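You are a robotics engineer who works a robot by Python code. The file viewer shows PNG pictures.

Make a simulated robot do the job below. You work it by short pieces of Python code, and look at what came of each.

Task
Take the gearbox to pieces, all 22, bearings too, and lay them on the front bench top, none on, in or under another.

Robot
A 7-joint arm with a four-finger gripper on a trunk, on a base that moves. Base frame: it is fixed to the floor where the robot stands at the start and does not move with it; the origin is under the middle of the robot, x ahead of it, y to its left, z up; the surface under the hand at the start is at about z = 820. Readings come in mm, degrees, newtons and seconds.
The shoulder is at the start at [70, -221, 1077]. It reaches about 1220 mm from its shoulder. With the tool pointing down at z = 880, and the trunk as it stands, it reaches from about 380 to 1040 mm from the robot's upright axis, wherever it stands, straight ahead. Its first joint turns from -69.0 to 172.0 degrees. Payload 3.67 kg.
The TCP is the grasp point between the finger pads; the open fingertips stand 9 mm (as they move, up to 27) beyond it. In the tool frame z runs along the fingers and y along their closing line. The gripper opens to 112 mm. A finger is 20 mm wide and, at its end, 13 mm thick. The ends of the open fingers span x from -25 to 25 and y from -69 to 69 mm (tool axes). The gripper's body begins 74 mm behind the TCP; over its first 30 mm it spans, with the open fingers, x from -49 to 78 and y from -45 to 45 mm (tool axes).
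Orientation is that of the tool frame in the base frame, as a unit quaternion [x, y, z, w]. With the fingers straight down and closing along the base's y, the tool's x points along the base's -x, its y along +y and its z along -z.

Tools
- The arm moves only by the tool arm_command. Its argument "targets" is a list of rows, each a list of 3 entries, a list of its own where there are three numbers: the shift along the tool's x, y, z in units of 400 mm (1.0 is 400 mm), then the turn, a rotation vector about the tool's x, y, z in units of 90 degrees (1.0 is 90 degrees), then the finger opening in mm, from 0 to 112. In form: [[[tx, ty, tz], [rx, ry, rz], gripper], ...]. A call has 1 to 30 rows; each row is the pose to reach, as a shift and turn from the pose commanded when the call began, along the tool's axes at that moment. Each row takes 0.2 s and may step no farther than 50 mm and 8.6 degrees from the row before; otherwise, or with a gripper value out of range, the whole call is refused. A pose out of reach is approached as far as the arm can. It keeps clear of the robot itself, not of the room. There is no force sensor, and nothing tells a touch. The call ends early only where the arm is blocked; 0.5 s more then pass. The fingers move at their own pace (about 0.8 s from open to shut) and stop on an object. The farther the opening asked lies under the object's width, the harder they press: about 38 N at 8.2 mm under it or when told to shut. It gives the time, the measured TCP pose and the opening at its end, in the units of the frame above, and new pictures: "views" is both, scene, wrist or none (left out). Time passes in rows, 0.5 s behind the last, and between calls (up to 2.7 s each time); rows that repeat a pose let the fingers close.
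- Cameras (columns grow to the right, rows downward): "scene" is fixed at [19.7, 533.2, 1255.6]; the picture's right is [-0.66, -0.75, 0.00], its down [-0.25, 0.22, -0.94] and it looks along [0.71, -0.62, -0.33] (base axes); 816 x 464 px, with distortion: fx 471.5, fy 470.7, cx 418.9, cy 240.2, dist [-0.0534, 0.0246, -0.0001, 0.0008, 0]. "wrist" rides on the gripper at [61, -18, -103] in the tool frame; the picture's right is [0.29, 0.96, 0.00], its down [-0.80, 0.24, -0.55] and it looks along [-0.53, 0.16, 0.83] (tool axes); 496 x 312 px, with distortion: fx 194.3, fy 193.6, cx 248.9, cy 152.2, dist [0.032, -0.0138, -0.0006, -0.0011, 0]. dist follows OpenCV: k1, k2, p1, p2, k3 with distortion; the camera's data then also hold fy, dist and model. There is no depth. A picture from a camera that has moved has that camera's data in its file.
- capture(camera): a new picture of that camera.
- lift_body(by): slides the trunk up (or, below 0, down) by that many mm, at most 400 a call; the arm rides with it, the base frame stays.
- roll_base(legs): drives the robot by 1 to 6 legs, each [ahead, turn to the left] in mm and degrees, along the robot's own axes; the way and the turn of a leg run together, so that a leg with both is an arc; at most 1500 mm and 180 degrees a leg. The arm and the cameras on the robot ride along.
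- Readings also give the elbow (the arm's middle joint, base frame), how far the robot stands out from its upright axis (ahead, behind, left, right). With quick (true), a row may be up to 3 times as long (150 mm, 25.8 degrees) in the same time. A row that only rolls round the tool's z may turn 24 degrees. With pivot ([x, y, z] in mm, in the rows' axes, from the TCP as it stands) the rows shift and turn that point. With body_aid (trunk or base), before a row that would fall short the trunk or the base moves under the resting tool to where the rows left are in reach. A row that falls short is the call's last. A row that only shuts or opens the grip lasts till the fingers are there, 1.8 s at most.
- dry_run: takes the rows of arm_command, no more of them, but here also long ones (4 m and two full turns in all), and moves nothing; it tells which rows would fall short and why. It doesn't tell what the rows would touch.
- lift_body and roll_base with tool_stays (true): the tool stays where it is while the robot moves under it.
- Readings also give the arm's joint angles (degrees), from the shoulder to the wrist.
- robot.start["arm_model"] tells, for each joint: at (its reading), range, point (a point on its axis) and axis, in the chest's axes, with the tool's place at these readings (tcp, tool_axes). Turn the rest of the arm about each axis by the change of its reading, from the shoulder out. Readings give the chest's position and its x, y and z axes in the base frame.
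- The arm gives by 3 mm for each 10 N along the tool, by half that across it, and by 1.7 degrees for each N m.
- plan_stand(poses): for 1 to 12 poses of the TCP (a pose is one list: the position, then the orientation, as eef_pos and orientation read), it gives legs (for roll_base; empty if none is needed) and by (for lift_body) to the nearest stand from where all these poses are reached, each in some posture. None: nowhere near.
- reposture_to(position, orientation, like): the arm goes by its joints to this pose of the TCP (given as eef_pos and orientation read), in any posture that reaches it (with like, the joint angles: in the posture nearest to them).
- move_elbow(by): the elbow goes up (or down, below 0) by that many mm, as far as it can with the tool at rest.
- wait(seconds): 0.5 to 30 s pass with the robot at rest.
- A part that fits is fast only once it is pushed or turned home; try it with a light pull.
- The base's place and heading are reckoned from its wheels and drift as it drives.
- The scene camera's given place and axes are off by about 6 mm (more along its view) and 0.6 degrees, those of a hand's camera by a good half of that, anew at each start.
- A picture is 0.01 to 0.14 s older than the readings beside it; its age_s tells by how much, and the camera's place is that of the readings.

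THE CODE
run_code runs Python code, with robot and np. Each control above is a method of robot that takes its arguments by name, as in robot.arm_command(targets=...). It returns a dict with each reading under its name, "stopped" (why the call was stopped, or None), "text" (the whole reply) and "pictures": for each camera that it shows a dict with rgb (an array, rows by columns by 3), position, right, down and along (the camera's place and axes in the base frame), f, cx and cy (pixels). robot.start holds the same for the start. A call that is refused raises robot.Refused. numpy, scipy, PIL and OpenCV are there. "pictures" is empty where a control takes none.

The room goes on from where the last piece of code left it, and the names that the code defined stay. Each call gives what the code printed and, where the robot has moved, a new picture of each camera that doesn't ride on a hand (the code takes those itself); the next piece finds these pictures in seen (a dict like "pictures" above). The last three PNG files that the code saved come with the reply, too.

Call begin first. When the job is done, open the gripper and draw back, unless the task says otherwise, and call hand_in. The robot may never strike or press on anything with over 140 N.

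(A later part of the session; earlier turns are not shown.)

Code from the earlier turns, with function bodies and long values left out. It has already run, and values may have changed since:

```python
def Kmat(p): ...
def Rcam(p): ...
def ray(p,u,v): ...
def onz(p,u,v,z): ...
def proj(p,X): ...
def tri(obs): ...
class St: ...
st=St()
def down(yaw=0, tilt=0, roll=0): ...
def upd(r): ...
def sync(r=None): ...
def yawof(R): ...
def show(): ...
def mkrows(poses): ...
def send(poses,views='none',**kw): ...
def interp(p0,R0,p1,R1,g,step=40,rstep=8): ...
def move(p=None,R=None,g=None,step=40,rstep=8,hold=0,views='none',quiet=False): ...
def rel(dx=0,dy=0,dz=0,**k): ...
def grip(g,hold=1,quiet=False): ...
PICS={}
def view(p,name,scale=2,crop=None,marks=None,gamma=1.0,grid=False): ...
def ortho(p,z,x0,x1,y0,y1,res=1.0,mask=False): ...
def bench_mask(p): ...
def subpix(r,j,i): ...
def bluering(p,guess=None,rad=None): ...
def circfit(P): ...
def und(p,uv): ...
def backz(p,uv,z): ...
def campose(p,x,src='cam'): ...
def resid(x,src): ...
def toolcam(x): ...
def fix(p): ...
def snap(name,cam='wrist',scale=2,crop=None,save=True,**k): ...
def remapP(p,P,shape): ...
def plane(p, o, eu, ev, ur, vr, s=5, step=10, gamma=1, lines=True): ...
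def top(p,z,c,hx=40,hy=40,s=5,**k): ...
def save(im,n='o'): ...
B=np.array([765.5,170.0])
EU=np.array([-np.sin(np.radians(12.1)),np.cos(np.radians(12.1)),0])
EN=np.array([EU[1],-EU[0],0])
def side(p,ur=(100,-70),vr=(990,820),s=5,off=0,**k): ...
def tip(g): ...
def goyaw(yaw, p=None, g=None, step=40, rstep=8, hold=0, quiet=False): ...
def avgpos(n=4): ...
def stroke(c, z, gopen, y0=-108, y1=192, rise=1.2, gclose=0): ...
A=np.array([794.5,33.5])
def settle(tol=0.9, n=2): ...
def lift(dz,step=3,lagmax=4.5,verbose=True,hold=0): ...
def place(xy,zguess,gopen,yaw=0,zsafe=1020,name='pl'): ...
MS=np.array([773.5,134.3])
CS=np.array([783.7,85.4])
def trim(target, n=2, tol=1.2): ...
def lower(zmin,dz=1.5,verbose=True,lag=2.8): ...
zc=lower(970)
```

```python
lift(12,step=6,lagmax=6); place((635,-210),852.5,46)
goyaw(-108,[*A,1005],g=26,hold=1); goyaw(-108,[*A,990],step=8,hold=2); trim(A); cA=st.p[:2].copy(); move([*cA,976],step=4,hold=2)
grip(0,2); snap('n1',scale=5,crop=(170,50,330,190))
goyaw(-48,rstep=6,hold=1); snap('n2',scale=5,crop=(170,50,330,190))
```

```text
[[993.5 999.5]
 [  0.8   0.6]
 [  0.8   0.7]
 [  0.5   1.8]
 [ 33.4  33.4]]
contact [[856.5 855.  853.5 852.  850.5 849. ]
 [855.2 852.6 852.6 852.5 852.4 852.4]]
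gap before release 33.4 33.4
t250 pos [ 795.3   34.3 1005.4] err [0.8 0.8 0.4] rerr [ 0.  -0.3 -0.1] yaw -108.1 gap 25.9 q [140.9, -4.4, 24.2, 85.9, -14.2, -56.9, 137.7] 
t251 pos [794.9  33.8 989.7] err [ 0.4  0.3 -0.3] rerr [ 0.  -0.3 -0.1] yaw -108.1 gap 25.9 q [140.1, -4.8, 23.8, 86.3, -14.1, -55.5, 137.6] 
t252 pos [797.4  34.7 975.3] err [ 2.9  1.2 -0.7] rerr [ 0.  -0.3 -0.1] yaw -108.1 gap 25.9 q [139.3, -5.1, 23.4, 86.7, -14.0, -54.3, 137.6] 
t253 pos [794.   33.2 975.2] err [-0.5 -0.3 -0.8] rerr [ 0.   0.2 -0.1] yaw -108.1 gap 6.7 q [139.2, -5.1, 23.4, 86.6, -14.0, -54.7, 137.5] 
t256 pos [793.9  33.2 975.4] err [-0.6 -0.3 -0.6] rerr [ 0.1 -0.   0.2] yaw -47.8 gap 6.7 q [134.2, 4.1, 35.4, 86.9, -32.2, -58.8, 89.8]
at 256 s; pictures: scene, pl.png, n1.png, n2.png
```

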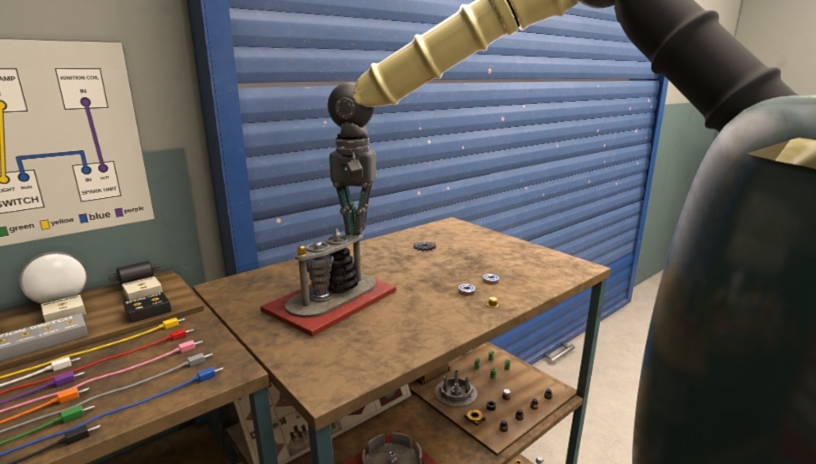

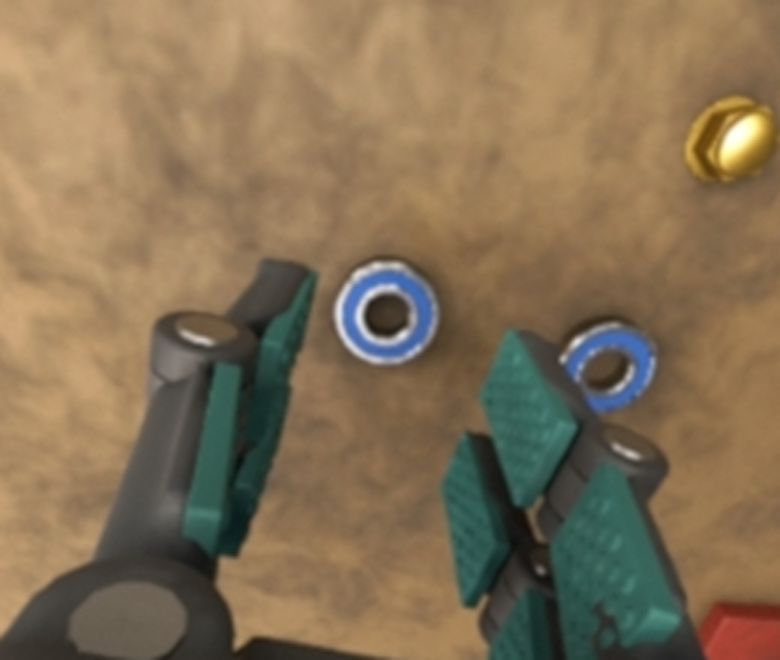

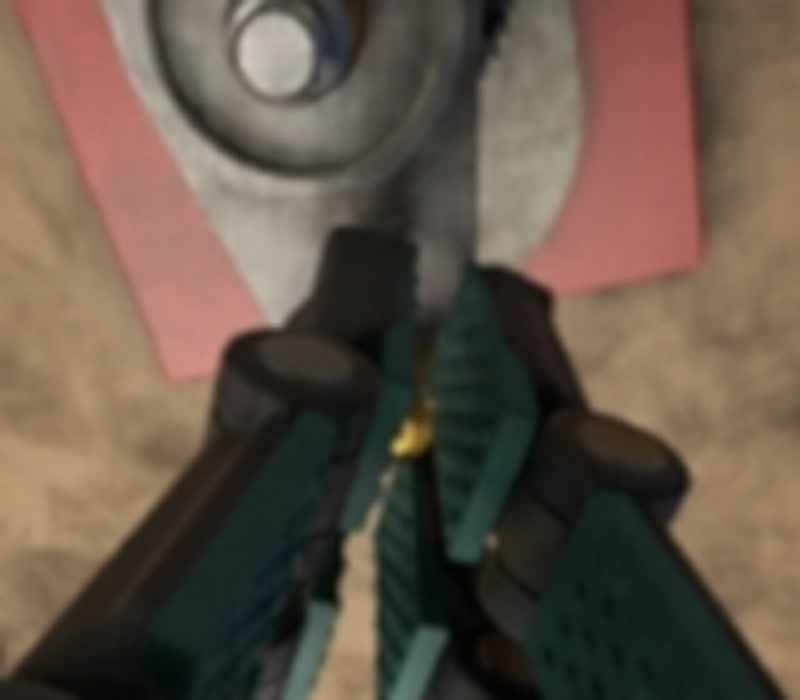

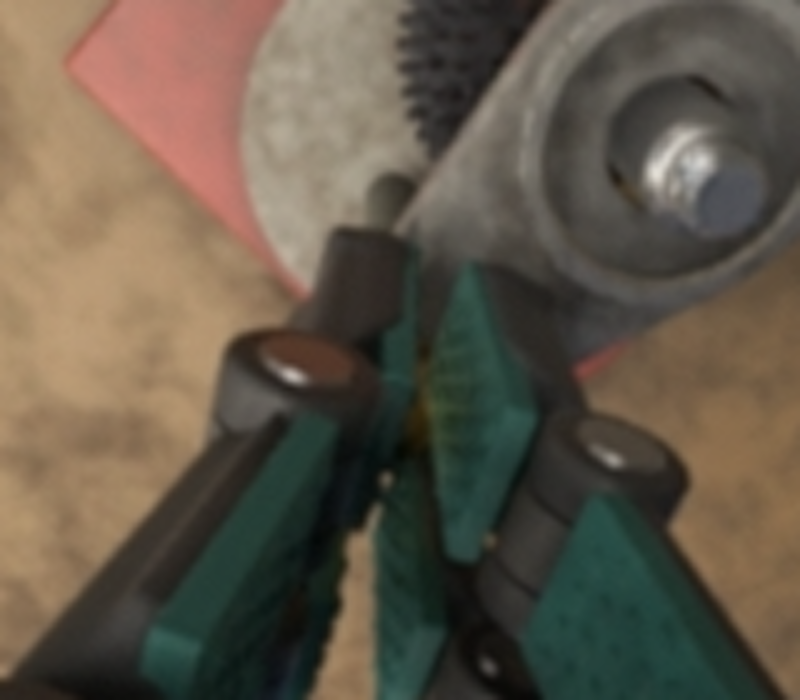

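```python
goyaw(192,[*A,977],rstep=8,hold=1)
z=977
for k in range(6):
    free,z=stroke(A,z,26,rise=1.0)
    if free: break
print(free,z)
snap('n6',scale=5,crop=(170,50,330,190))
```

```text
t262 pos [794.1  34.1 975.8] err [-0.4  0.6 -1.2] rerr [-0.1 -0.1  0.1] yaw -167.9 gap 6.7 q [112.3, 20.2, 71.6, 86.7, -68.3, -81.6, -130.6] 
gap 6.8 6.8 6.8 z 978.4 -> 979.6 pull 979.6 [0.3 0.3]
gap 6.7 6.7 6.7 z 976.7 -> 976.8 pull 976.8 [0.  0.3]
gap 6.9 6.9 6.9 z 978.2 -> 979.7 pull 979.7 [ 0.4 -0.1]
gap 6.9 6.9 6.9 z 980.8 -> 981.3 pull 985.8 [1.  1.1]
True 981.0
at 325 s; pictures: scene, n6.png
```

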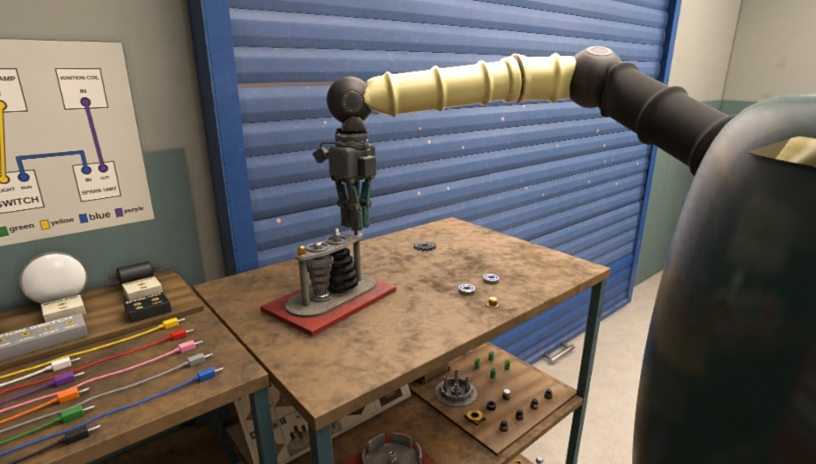

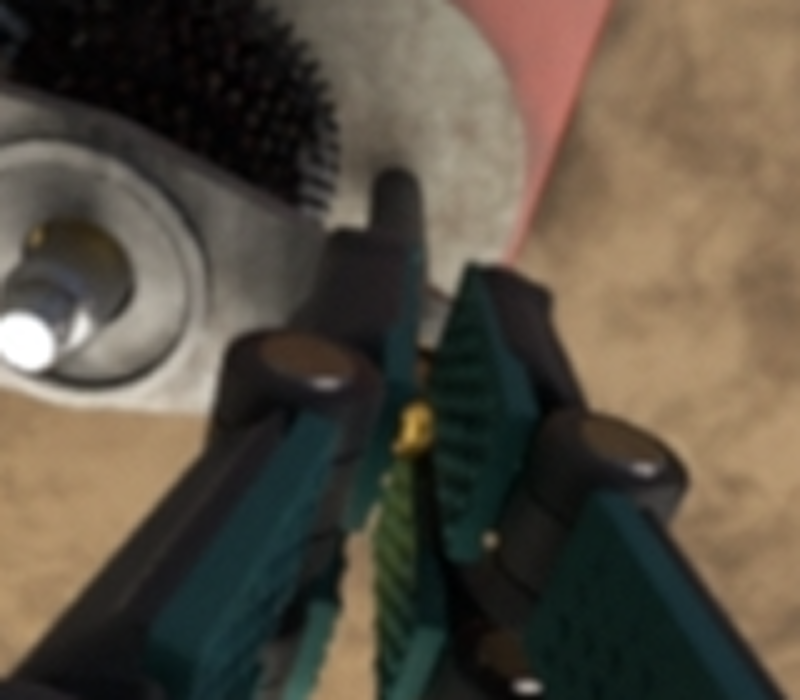

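```python
lift(16,step=4,lagmax=6); place((560,-195),853.5,26)
goyaw(12,[*B,1020],g=40); goyaw(12,[*B,1000],hold=2); snap('n1',save=False)
goyaw(102,rstep=20,hold=2); snap('n2',save=False)
goyaw(-78,rstep=20,hold=2); snap('n3',save=False)
save(np.vstack([np.hstack([top(PICS[n],z,B+[4,-15],25,35,7,step=5) for n in ('n1','n2','n3')]) for z in (944,953)]))
```

```text
[[ 990.   994.   998.  1002. ]
 [   0.5    0.5   -0.1    0.9]
 [   1.6   -0.3    1.3    0. ]
 [   1.1    0.     0.    -0.3]
 [   6.9    6.9    6.9    6.9]]
contact [[857.5 856.  854.5 853.  851.5 850. ]
 [857.5 854.3 853.8 853.4 853.4 853.2]]
gap before release 6.9 6.9
t346 pos [ 764.2  171.7 1020.4] err [-1.3  1.7  0.4] rerr [ 0.1  0.  -0.2] yaw 11.8 gap 40.3 q [125.3, 2.8, 58.1, 79.7, -47.9, -72.6, 48.0] 
t347 pos [ 765.3  173.1 1001.3] err [-0.2  3.1  1.3] rerr [ 0.1 -0.1 -0.2] yaw 11.8 gap 40.3 q [124.5, 2.5, 57.0, 80.4, -48.3, -70.8, 48.3] 
t349 pos [766.8 171.3 999. ] err [ 1.3  1.3 -1. ] rerr [-0.   0.2  0.2] yaw 102.2 gap 40.3 q [115.9, 7.0, 69.9, 80.4, -61.2, -79.5, -36.2] 
t352 pos [765.1 171.1 999.4] err [-0.4  1.1 -0.6] rerr [ 0.2  0.  -0.1] yaw -78.1 gap 40.3 q [134.0, -5.6, 41.2, 80.5, -28.4, -62.2, 126.2]
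at 352 s; pictures: scene, pl.png, o.png
```

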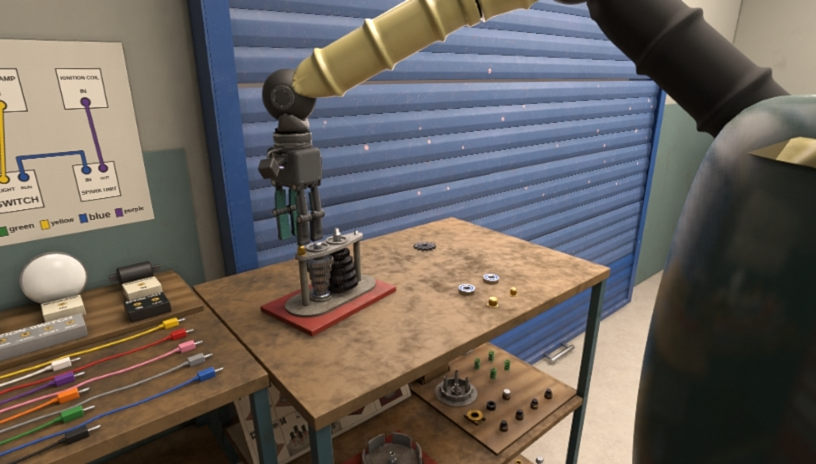

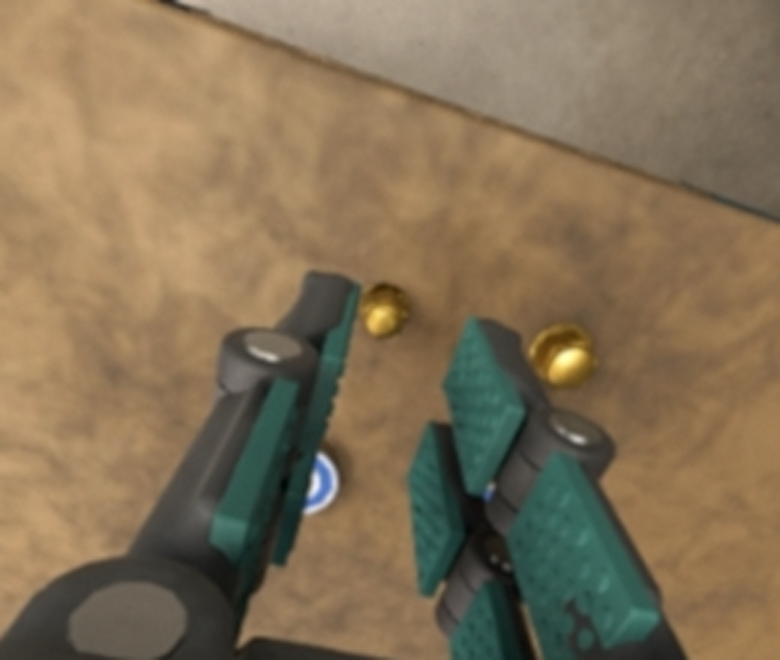

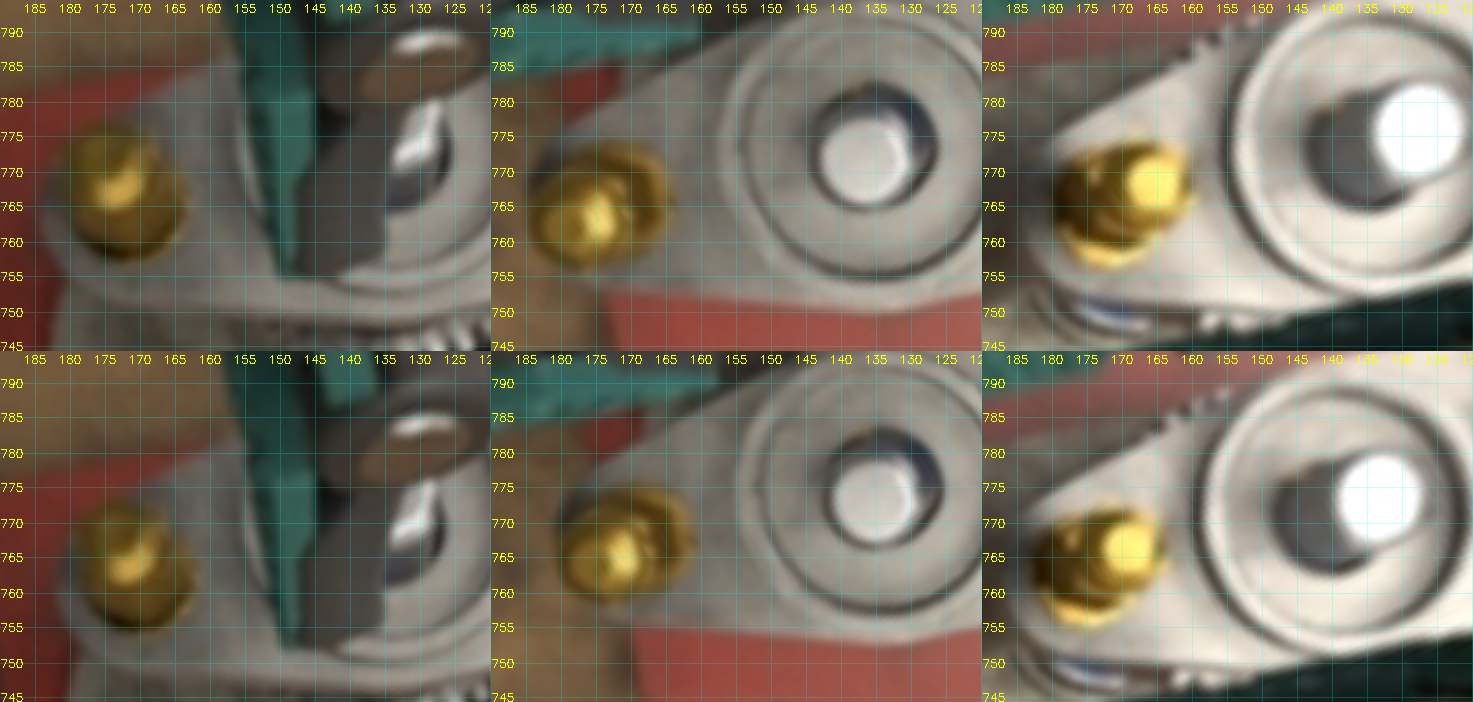

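```python
B=np.array([765.5,171.4])
def strokeB(c,z,rise=0.62,first=False):
    if not first:
        goyaw(st.yaw,[*c,z],quiet=True); grip(25,1,quiet=True); rel(dz=18,step=6,quiet=True)
    goyaw(12,rstep=22,quiet=True); goyaw(12,[*c,z+18],g=25,hold=1,quiet=True); trim(c,1,1.8); move([*st.p[:2],z],step=5,hold=1,quiet=True)
    grip(0,1,quiet=True); g0=st.gap; za=st.mp[2]
    goyaw(192,[*c,z+rise],rstep=7,hold=1,quiet=True); zb=st.mp[2]; g1=st.gap
    rel(dz=5,step=2.5,hold=1,quiet=True); zc=st.mp[2]
    print('gap %.1f %.1f %.1f z %.1f -> %.1f pull %.1f'%(g0,g1,st.gap,za,zb,zc),st.mp[:2]-c)
    return zc-zb>3, z+rise
free,z=strokeB(B,976.5,first=True)
snap('n1',scale=5,crop=(170,50,330,190))
free,z=strokeB(B,z)
snap('n2',scale=5,crop=(170,50,330,190))
```

```text
gap 6.8 6.8 6.8 z 976.8 -> 977.4 pull 977.4 [0.4 0.1]
gap 9.4 9.4 9.4 z 977.6 -> 978.4 pull 978.5 [0.1 0.1]
at 377 s; pictures: scene, n1.png, n2.png
```

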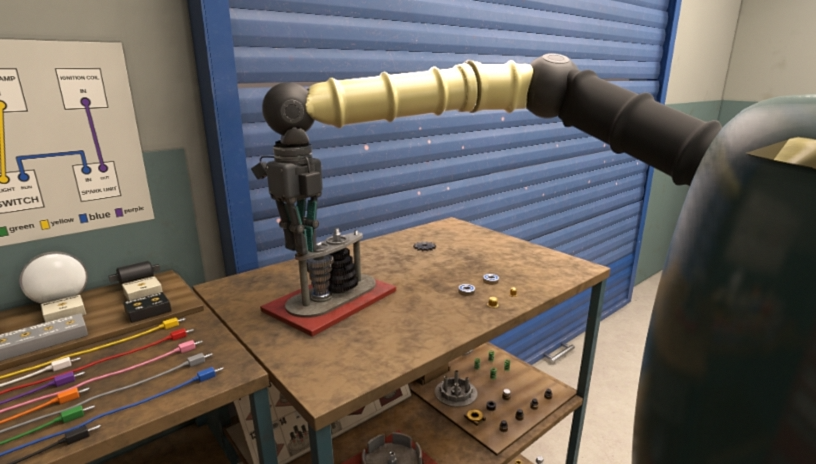

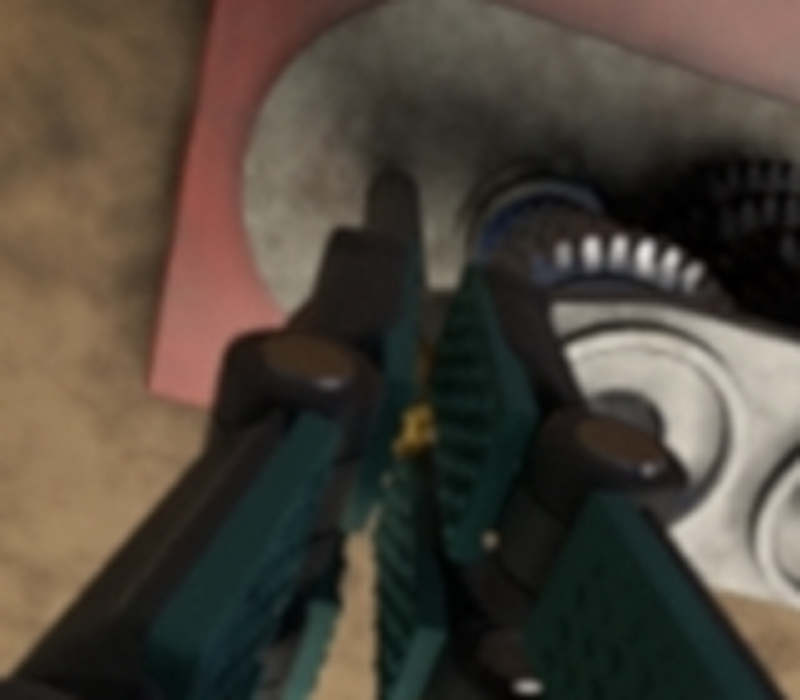

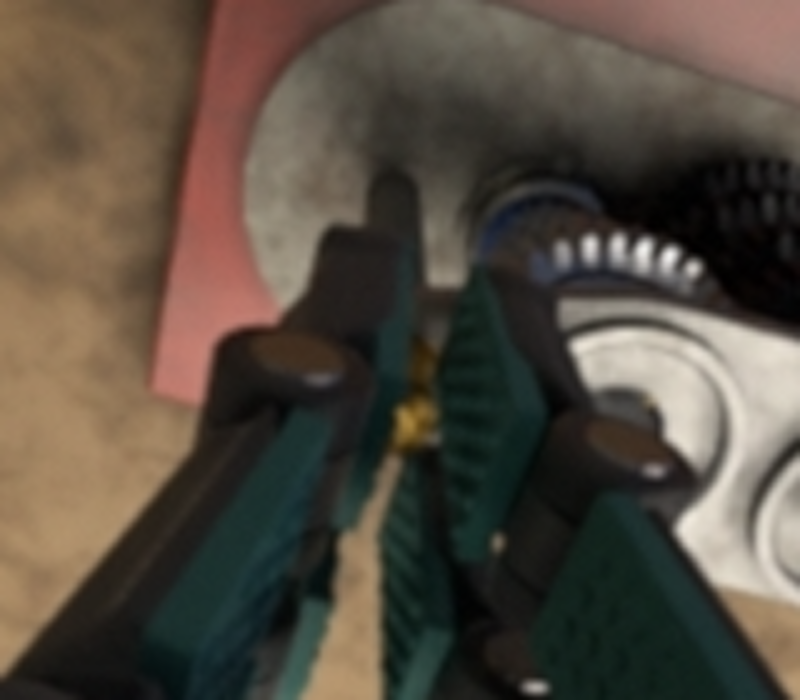

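```python
for k in range(8):
    free,z=strokeB(B,z)
    if free: break
print(free,z)
snap('n2',scale=5,crop=(170,50,330,190))
```

```text
gap 9.0 9.0 9.0 z 977.4 -> 979.7 pull 979.8 [-0.8  0.3]
gap 9.1 9.1 8.8 z 978.5 -> 977.0 pull 977.0 [-0.5  0.5]
gap 9.3 9.3 9.3 z 977.5 -> 978.9 pull 978.9 [-0.1  0.9]
gap 9.0 9.0 8.7 z 979.8 -> 978.6 pull 978.6 [-1.   0.6]
gap 9.1 9.1 9.1 z 979.1 -> 981.0 pull 981.1 [-0.7 -0.2]
gap 9.4 9.4 8.7 z 979.6 -> 981.2 pull 981.3 [0.3 1.4]
gap 9.3 9.3 9.3 z 981.6 -> 981.3 pull 986.0 [1.3 0.6]
True 982.08
at 479 s; pictures: scene, n2.png
```

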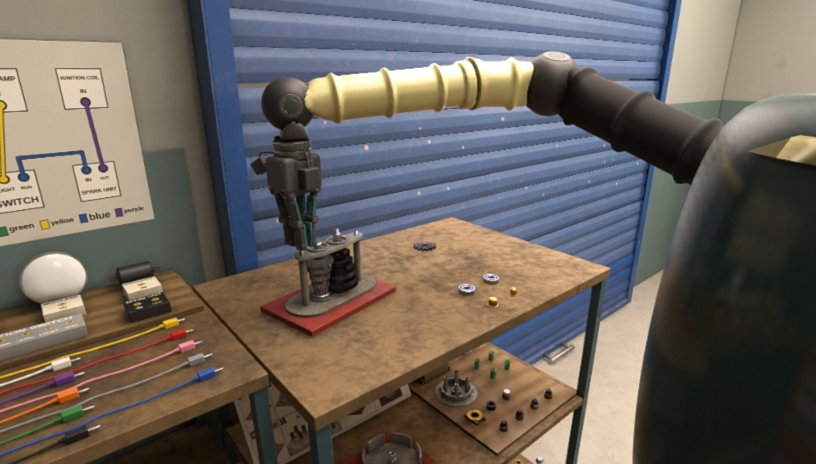

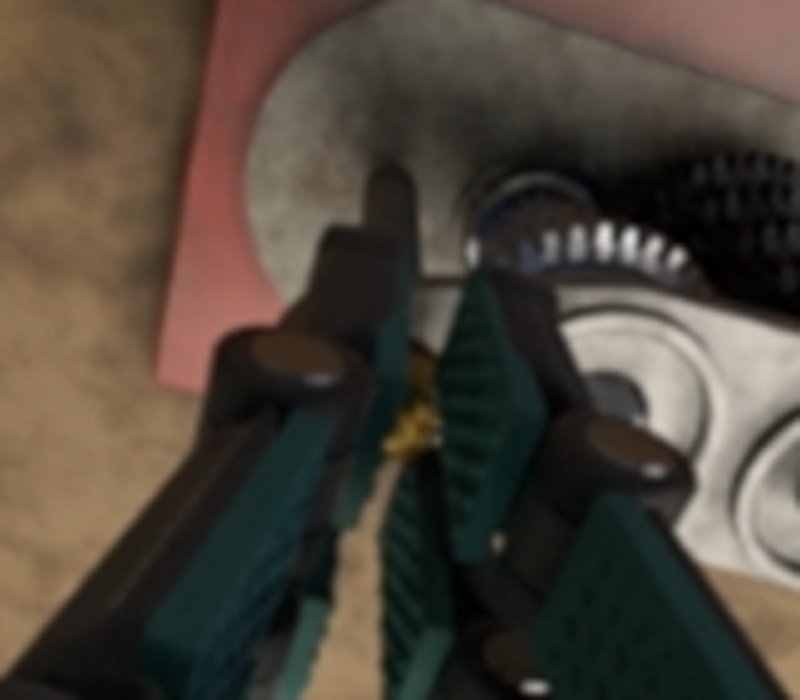

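```python
lift(16,step=4,lagmax=6); place((560,-260),853.5,26)
PC=(CS+MS)/2+np.array([1,-5])
goyaw(-78,[*PC,1020],g=72); goyaw(-78,[*PC,1005],hold=2); snap('n1',save=False)
goyaw(12,rstep=20,hold=2); snap('n2',save=False)
def topg(p,z,ur=(105,-75),vr=(40,-40),s=6,**k): return plane(p,[*CS,z],EU,EN,ur,vr,s,**k)
save(np.vstack([topg(PICS[n],943) for n in ('n1','n2')]))
```

```text
[[ 991.1  995.1  999.1 1003.1]
 [  -1.3   -0.2   -0.1   -1.2]
 [   1.7   -0.1    0.2    1.5]
 [   0.9    0.5   -0.8    1.3]
 [   9.3    9.3    9.3    9.3]]
contact [[857.5 856.  854.5 853.  851.5 850. ]
 [856.5 856.1 853.4 853.2 853.2 853.1]]
gap before release 8.9 8.9
t500 pos [ 777.3  104.7 1021.8] err [-2.3 -0.2  1.8] rerr [ 0.1  0.3 -0.1] yaw -78.1 gap 71.6 q [131.7, 4.1, 47.0, 83.1, -38.8, -67.1, 129.0] 
t500 pos [ 776.7  105.8 1006.2] err [-2.9  0.9  1.2] rerr [0.2 0.  0.2] yaw -77.8 gap 71.6 q [131.1, 4.0, 46.3, 83.9, -39.1, -65.3, 129.0] 
t502 pos [ 780.7  104.7 1004.3] err [ 1.1 -0.2 -0.7] rerr [0.1 0.1 0.2] yaw 12.2 gap 71.6 q [121.5, 10.6, 61.3, 83.5, -55.3, -74.7, 47.9]
at 502 s; pictures: scene, pl.png, o.png
```

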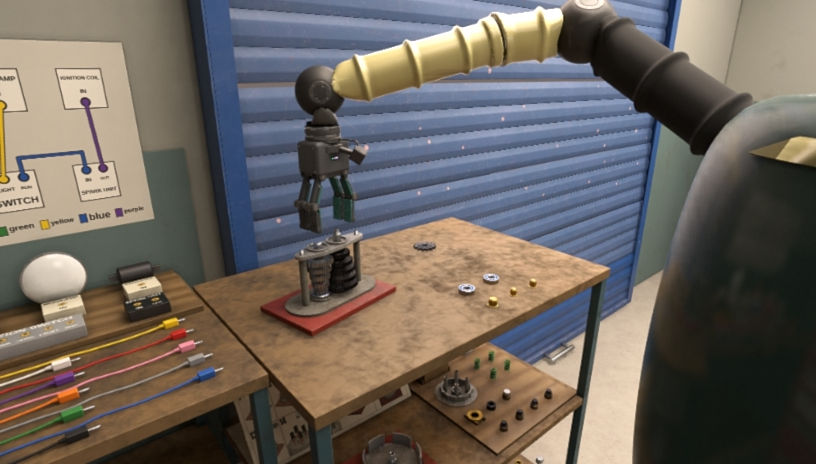

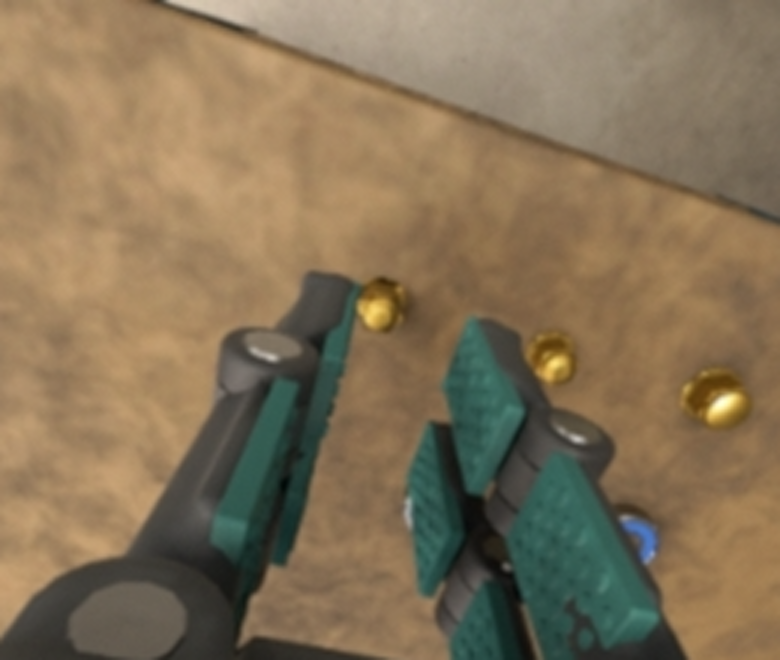

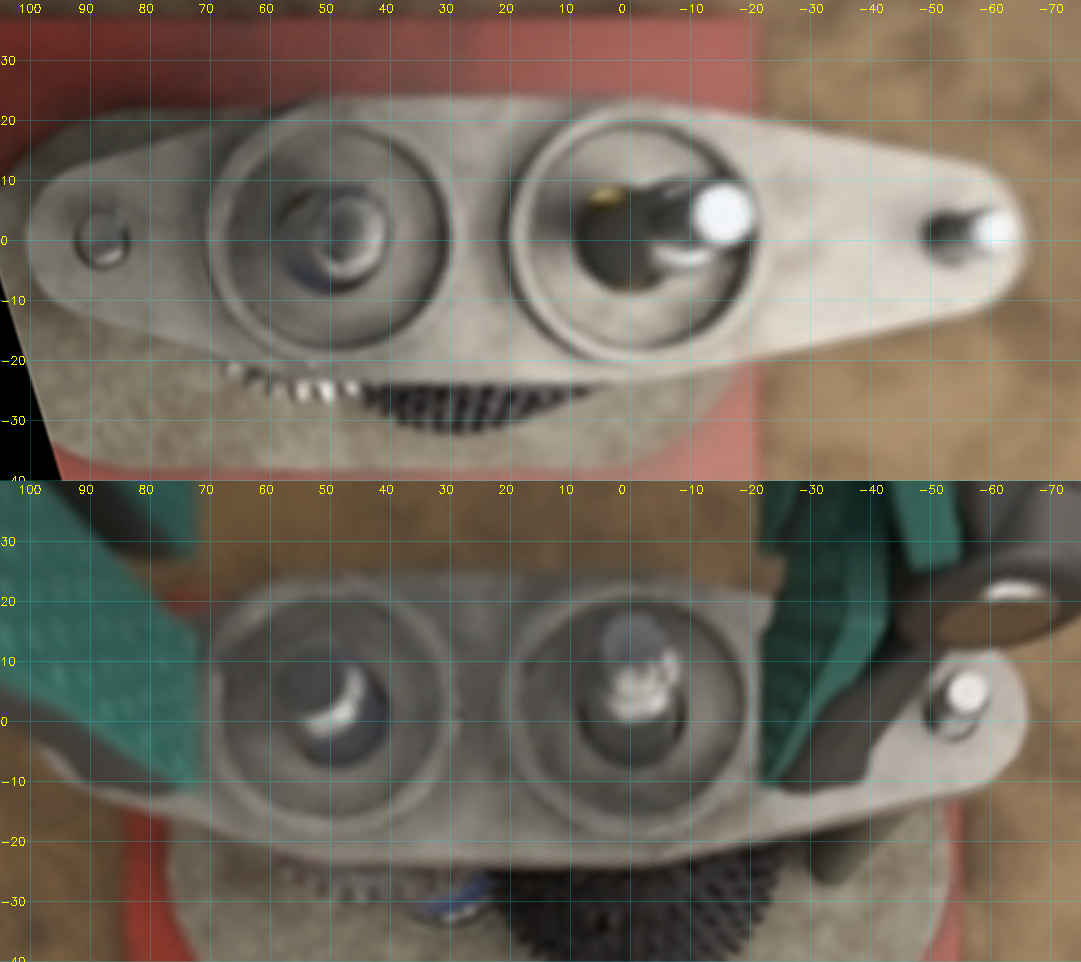

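```python
PC=CS+EU[:2]*22
goyaw(-77.9,[*PC,1000],g=62,hold=1); goyaw(-77.9,[*PC,975],step=8,hold=2); trim(PC); move([*st.p[:2],961],step=5,hold=2)
grip(36,2); snap('n1',scale=4,crop=(130,0,370,220))
ok=lift(15,step=2.5,lagmax=5); snap('n2',scale=4,crop=(130,0,370,220))
```

```text
t505 pos [ 780.1  105.6 1000.2] err [ 1.  -1.3  0.2] rerr [ 0.   0.  -0.2] yaw -78.1 gap 61.6 q [130.7, 3.7, 46.2, 83.6, -39.5, -65.2, 129.5] 
t506 pos [778.9 108.7 976.5] err [-0.2  1.8  1.5] rerr [-0.2 -0.  -0. ] yaw -77.9 gap 61.6 q [129.3, 3.3, 45.7, 84.3, -40.5, -63.4, 130.0] 
t508 pos [780.7 106.1 960.2] err [ 0.7  0.  -0.8] rerr [-0.2 -0.  -0. ] yaw -77.9 gap 61.6 q [128.4, 3.3, 45.5, 84.5, -41.3, -62.5, 130.4] 
t509 pos [780.5 107.  960.6] err [ 0.5  0.9 -0.4] rerr [-0.   0.2 -0. ] yaw -77.9 gap 47.3 q [128.4, 3.3, 45.5, 84.5, -41.2, -62.6, 130.4] 
[[963.5 966.  968.5 971.  973.5 976. ]
 [ -1.6  -0.8  -1.8  -0.8  -1.6  -1.4]
 [  0.6   0.1   0.2   0.1  -0.3   1.2]
 [  0.6   0.4   1.5   0.3   1.9   0.1]
 [ 47.3  47.3  47.3  47.3  47.3  47.3]]
at 513 s; pictures: scene, n1.png, n2.png
```

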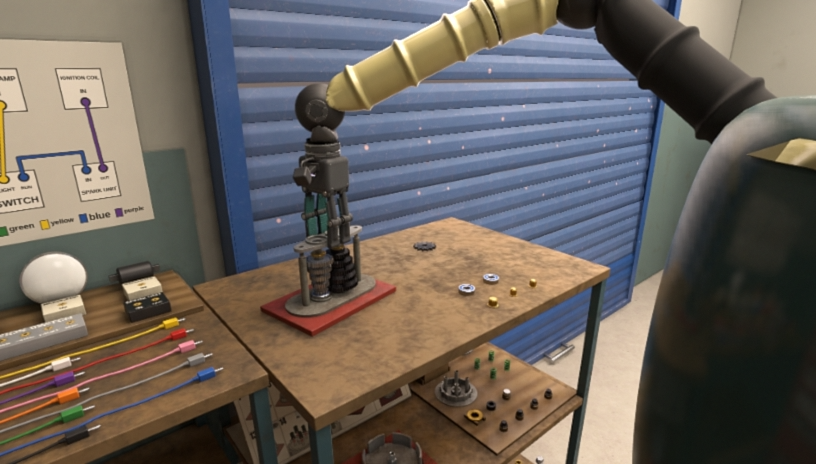

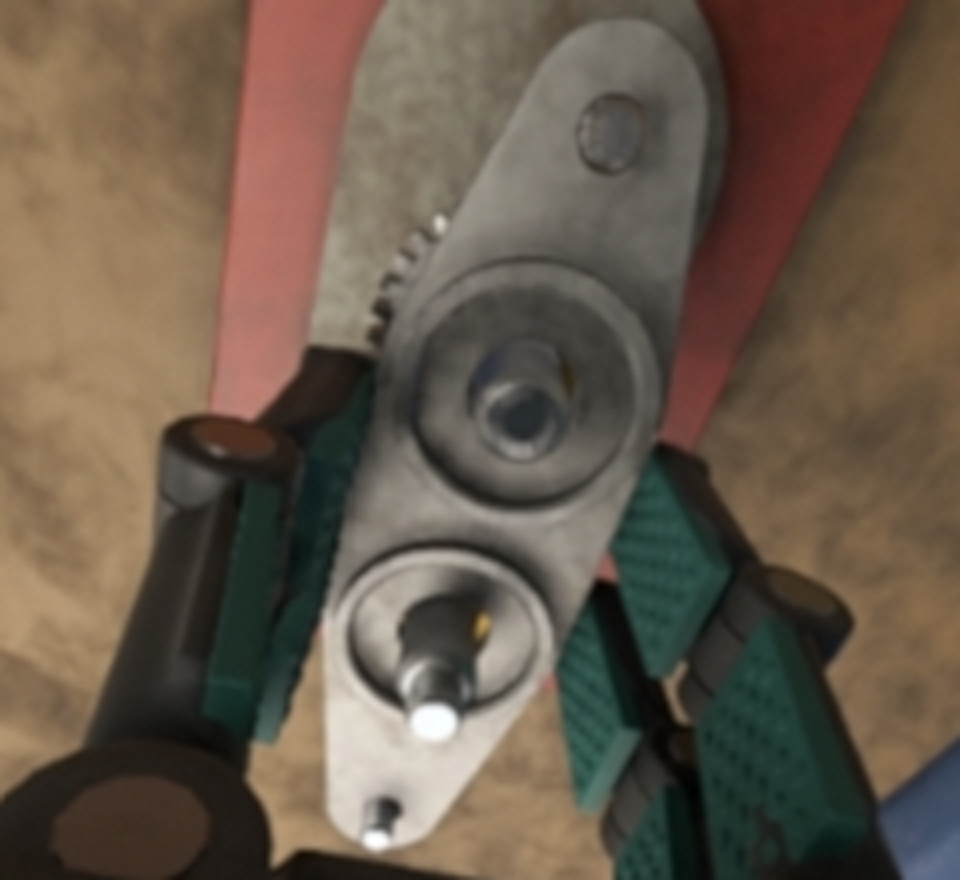

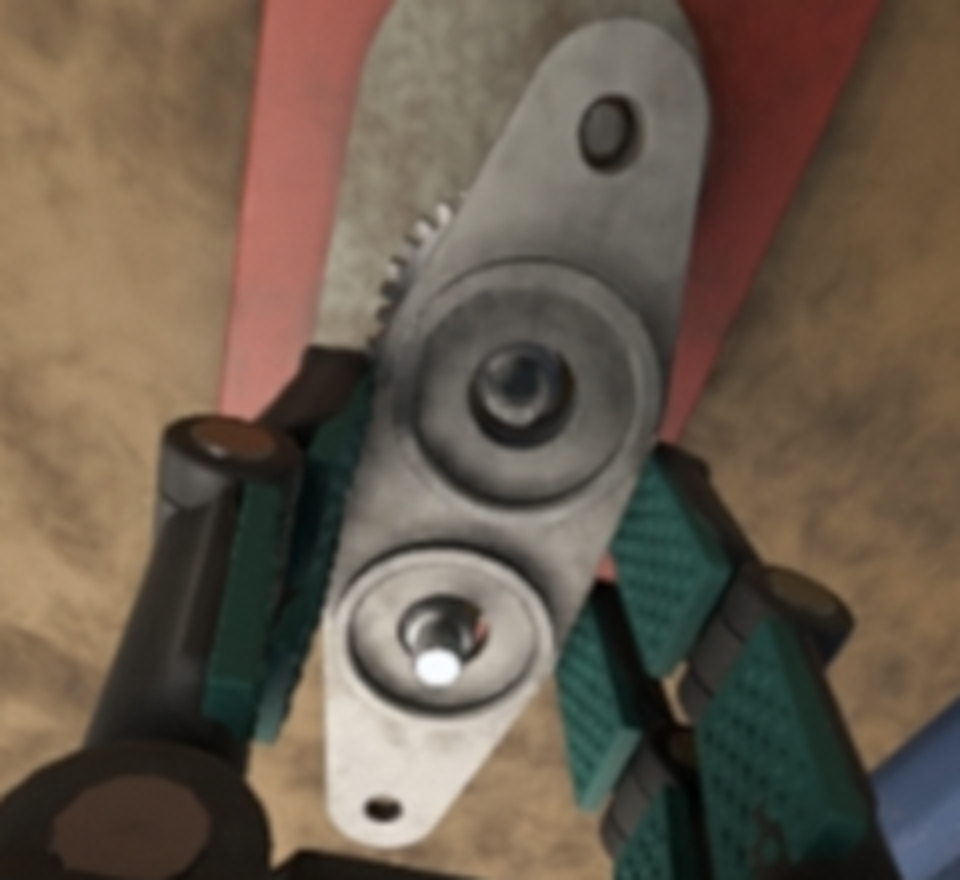

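```python
if lift(36,step=4,lagmax=5):
    place((890,-378),845.9,62,yaw=-90,zsafe=1030)
    goyaw(-78,[*PC,1030],g=72); goyaw(-78,[*PC,1010],hold=2); snap('n1',scale=4,crop=(130,0,370,220))
    goyaw(12,rstep=20,g=100,hold=2); snap('n2',save=False)
    save(np.vstack([topg(PICS[n],934,gamma=.7) for n in ('n1','n2')]))
```

```text
[[ 980.   984.   988.   992.   996.  1000.  1004.  1008.  1012. ]
 [  -1.1   -1.1    0.5   -0.6    1.    -1.3    0.3    0.7    1.7]
 [   0.9    0.9    1.    -0.6   -1.5   -0.5    0.4   -0.2   -0.4]
 [  -0.3    0.     0.3    0.7    0.8    0.4    0.5    1.4   -0.9]
 [  47.3   47.3   47.3   47.3   47.3   47.3   47.3   47.3   47.3]]
contact [[849.9 848.4 846.9 845.4 843.9]
 [850.5 849.9 846.9 847.  846.9]]
gap before release 47.3 47.3
t534 pos [ 779.4  110.7 1033.6] err [0.3 3.8 3.6] rerr [ 0.   0.  -0.2] yaw -78.2 gap 71.4 q [132.0, 3.7, 47.6, 82.0, -38.5, -68.1, 129.1] 
t535 pos [ 780.7  109.3 1013.2] err [1.6 2.4 3.2] rerr [ 0.1 -0.1 -0.2] yaw -78.2 gap 71.4 q [131.0, 3.8, 47.1, 82.8, -39.3, -66.4, 129.5] 
t537 pos [ 779.9  107.4 1010.8] err [0.8 0.5 0.8] rerr [-0.   0.2 -0.1] yaw 11.9 gap 99.6 q [121.5, 10.5, 62.2, 82.9, -55.3, -75.7, 48.2]
at 537 s; pictures: scene, pl.png, n1.png, o.png
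```

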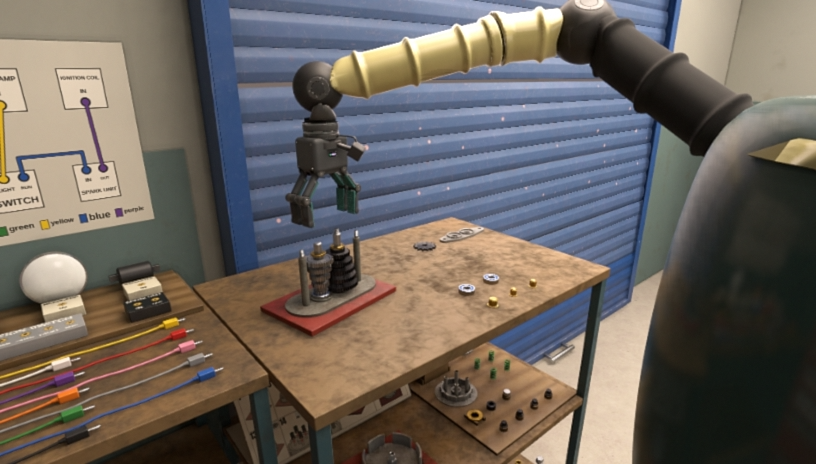

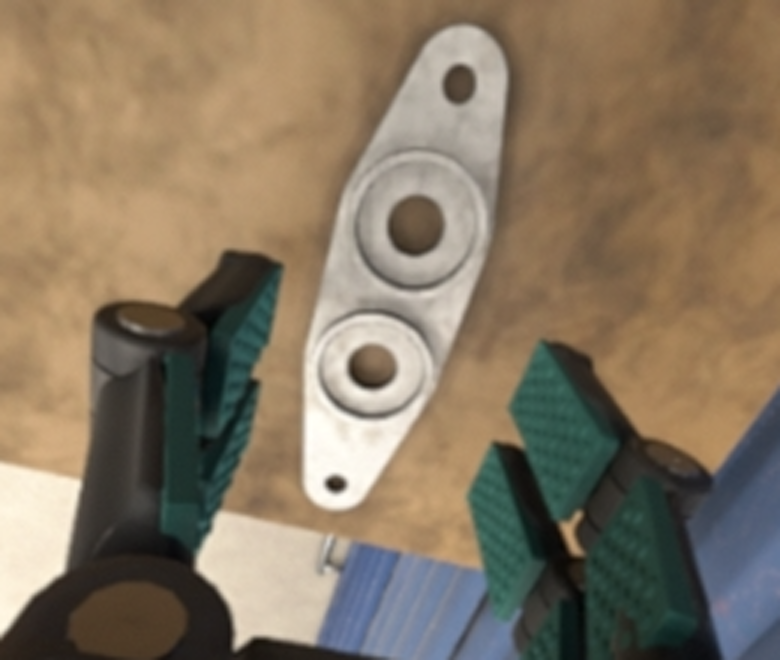

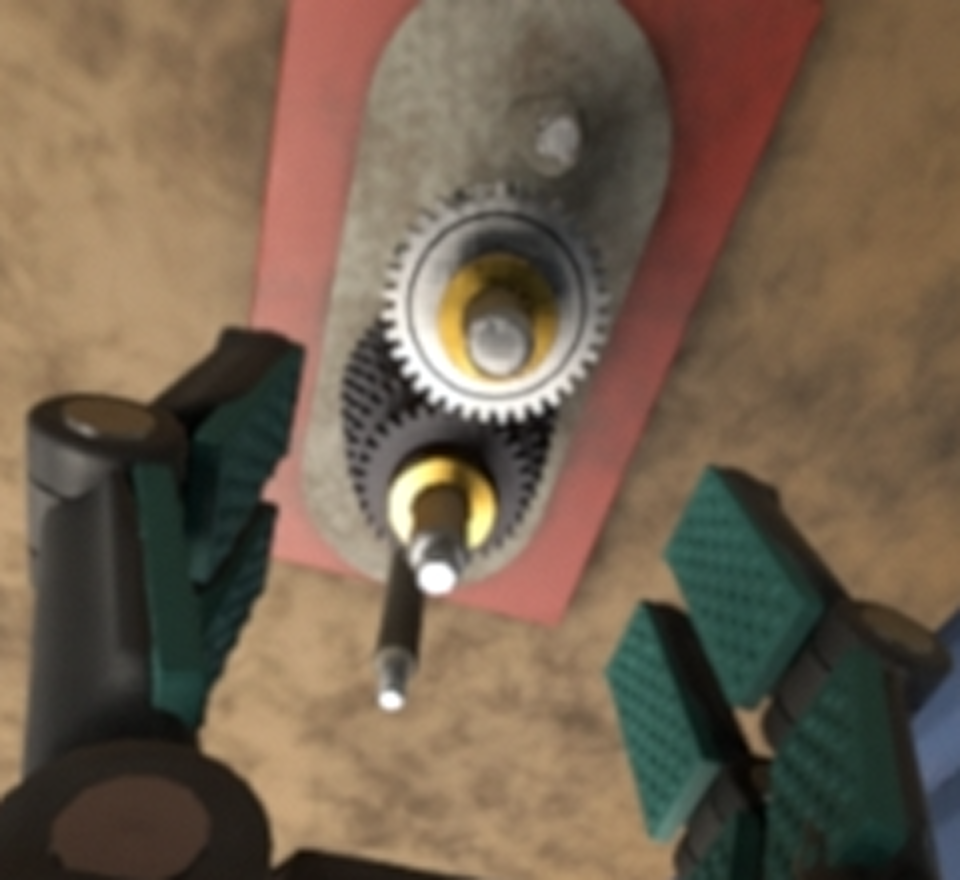

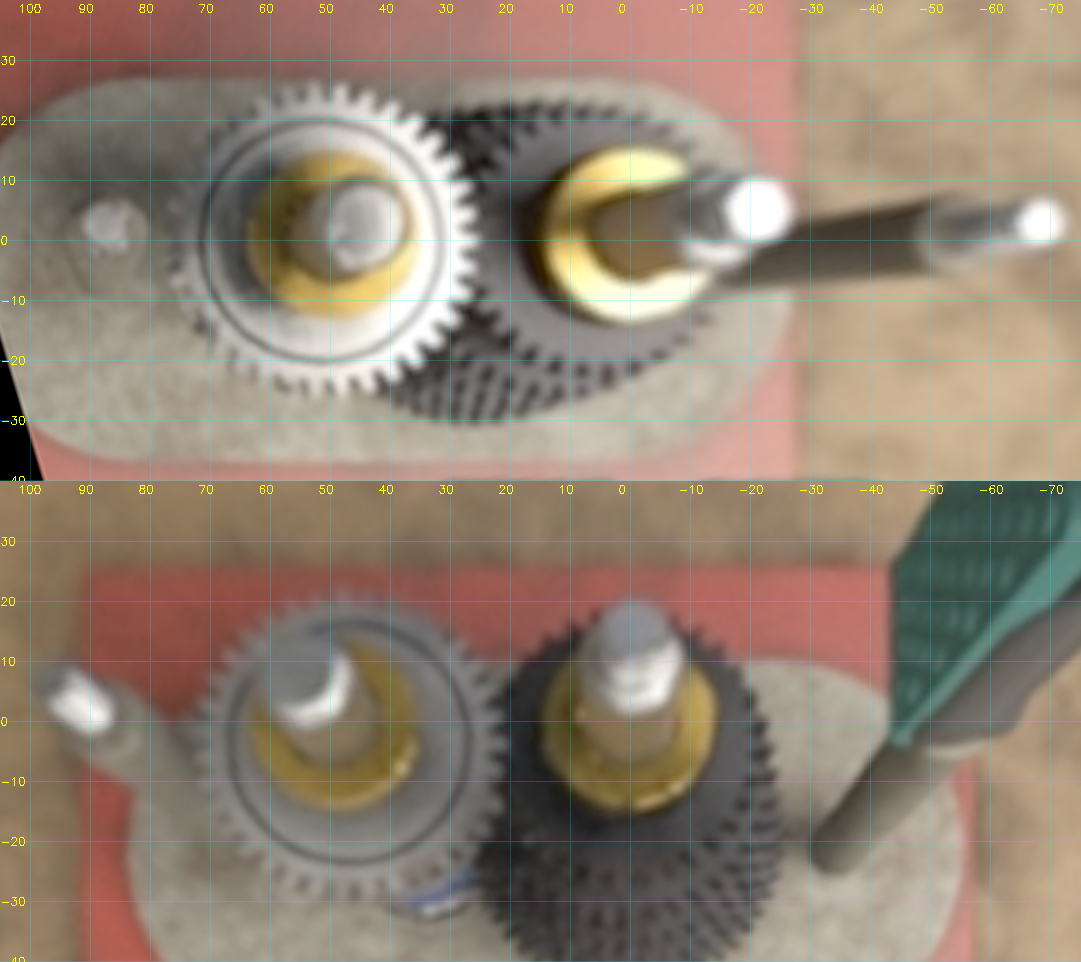

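```python
goyaw(12,[700,70,1020],g=112)
r=robot.move_elbow(by=130);upd(r)
move([712,75,950],down(12,-45),quiet=True)
move([722,80,912],down(12,-50),hold=3);p=snap('s3',save=False);print(p['position'])
save(side(p,ur=(100,-40),vr=(980,880),s=9,gamma=.7,step=5),'o1')
```

```text
t539 pos [ 700.7   74.6 1020.7] err [0.7 4.6 0.7] rerr [-0.   0.1 -0.1] yaw 11.9 gap 111.5 q [126.9, 16.7, 61.9, 97.4, -55.4, -72.7, 54.4] 
t545 pos [721.3  80.5 910. ] err [-0.7  0.5 -2. ] rerr [-0.  -0.1  0. ] yaw 12.0 gap 111.5 q [132.8, 7.6, 41.6, 121.4, -135.0, -47.6, 126.3] 
[603.3  35.7 930.2]
at 545 s; pictures: scene, o1.png
```

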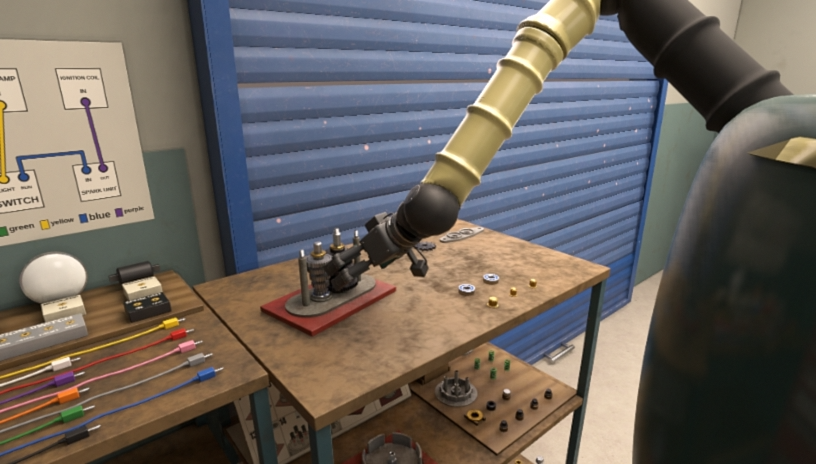

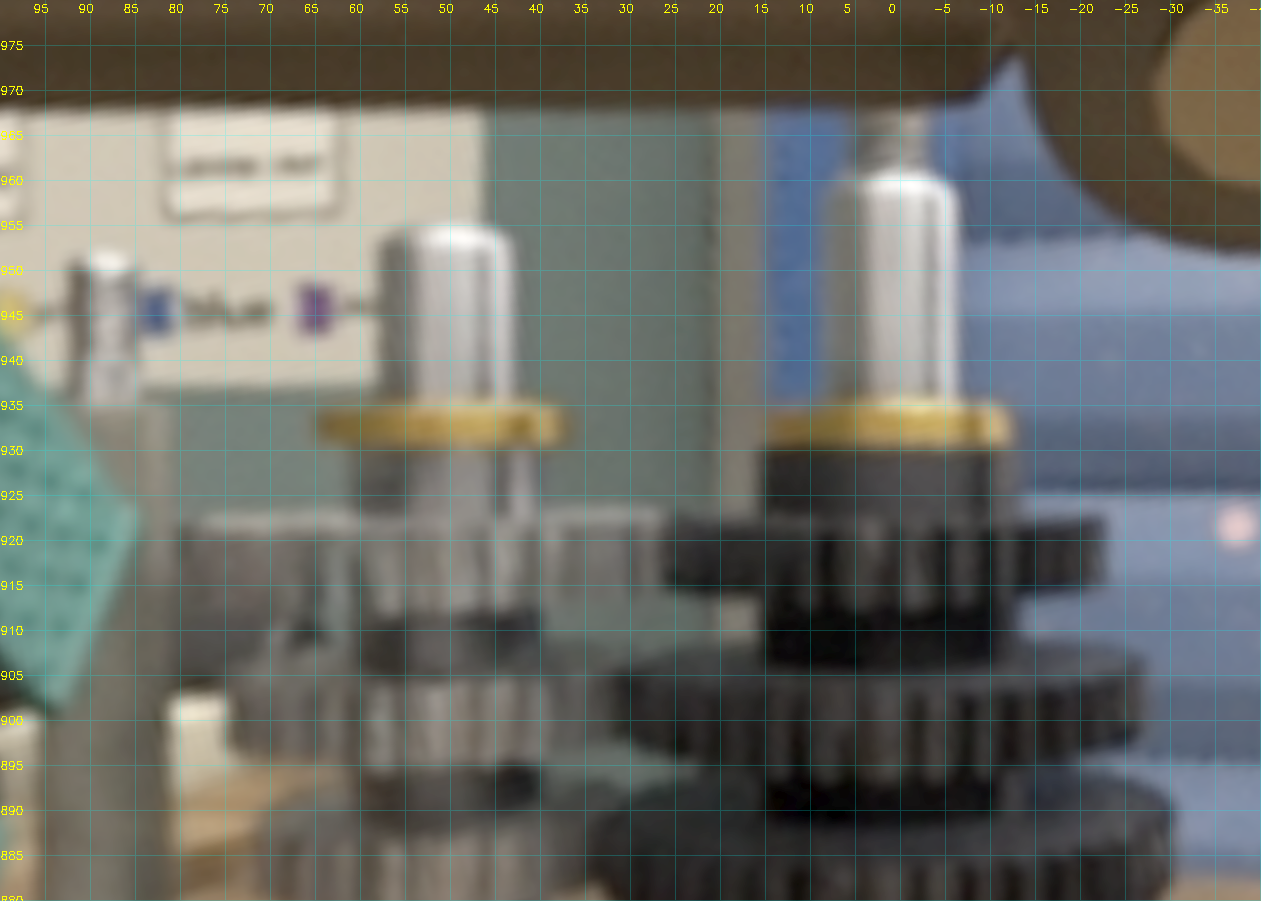

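```python
move([700,70,950],down(12,-45),quiet=True); move([690,70,1020],down(12),quiet=True); st.yaw=12
def approach(c,z,g,yaw=-77.9,zabove=1010,zmid=None):
    goyaw(yaw,[*c,zabove],g=g,hold=1,quiet=True)
    zm=z+10 if zmid is None else zmid
    goyaw(yaw,[*c,zm],step=8,hold=2,quiet=True); trim(c,2,1.5); move([*st.p[:2],z],step=4,hold=2)
approach(MS,956.7,40,zmid=985)
snap('n1',scale=5,crop=(170,50,330,190)); grip(18,2)
ok=lift(12,step=3,lagmax=5); snap('n2',scale=5,crop=(170,50,330,190))
```

```text
t554 pos [774.6 134.3 956.7] err [1.1 0.  0. ] rerr [ 0.4 -0.   0.2] yaw -77.7 gap 39.9 q [133.6, -5.4, 35.9, 83.5, -26.1, -56.8, 122.3] 
t555 pos [774.3 135.  954.2] err [ 0.8  0.7 -2.5] rerr [0.3 0.  0.2] yaw -77.7 gap 26.6 q [133.6, -5.5, 35.9, 83.6, -26.0, -56.8, 122.3] 
[[959.7 962.7 965.7 968.7]
 [ -0.9  -1.1  -2.7  -1.8]
 [  0.3   0.    0.5  -0.8]
 [  0.7   1.1  -0.1   1.1]
 [ 26.6  26.6  26.6  26.6]]
at 557 s; pictures: scene, n1.png, n2.png
```

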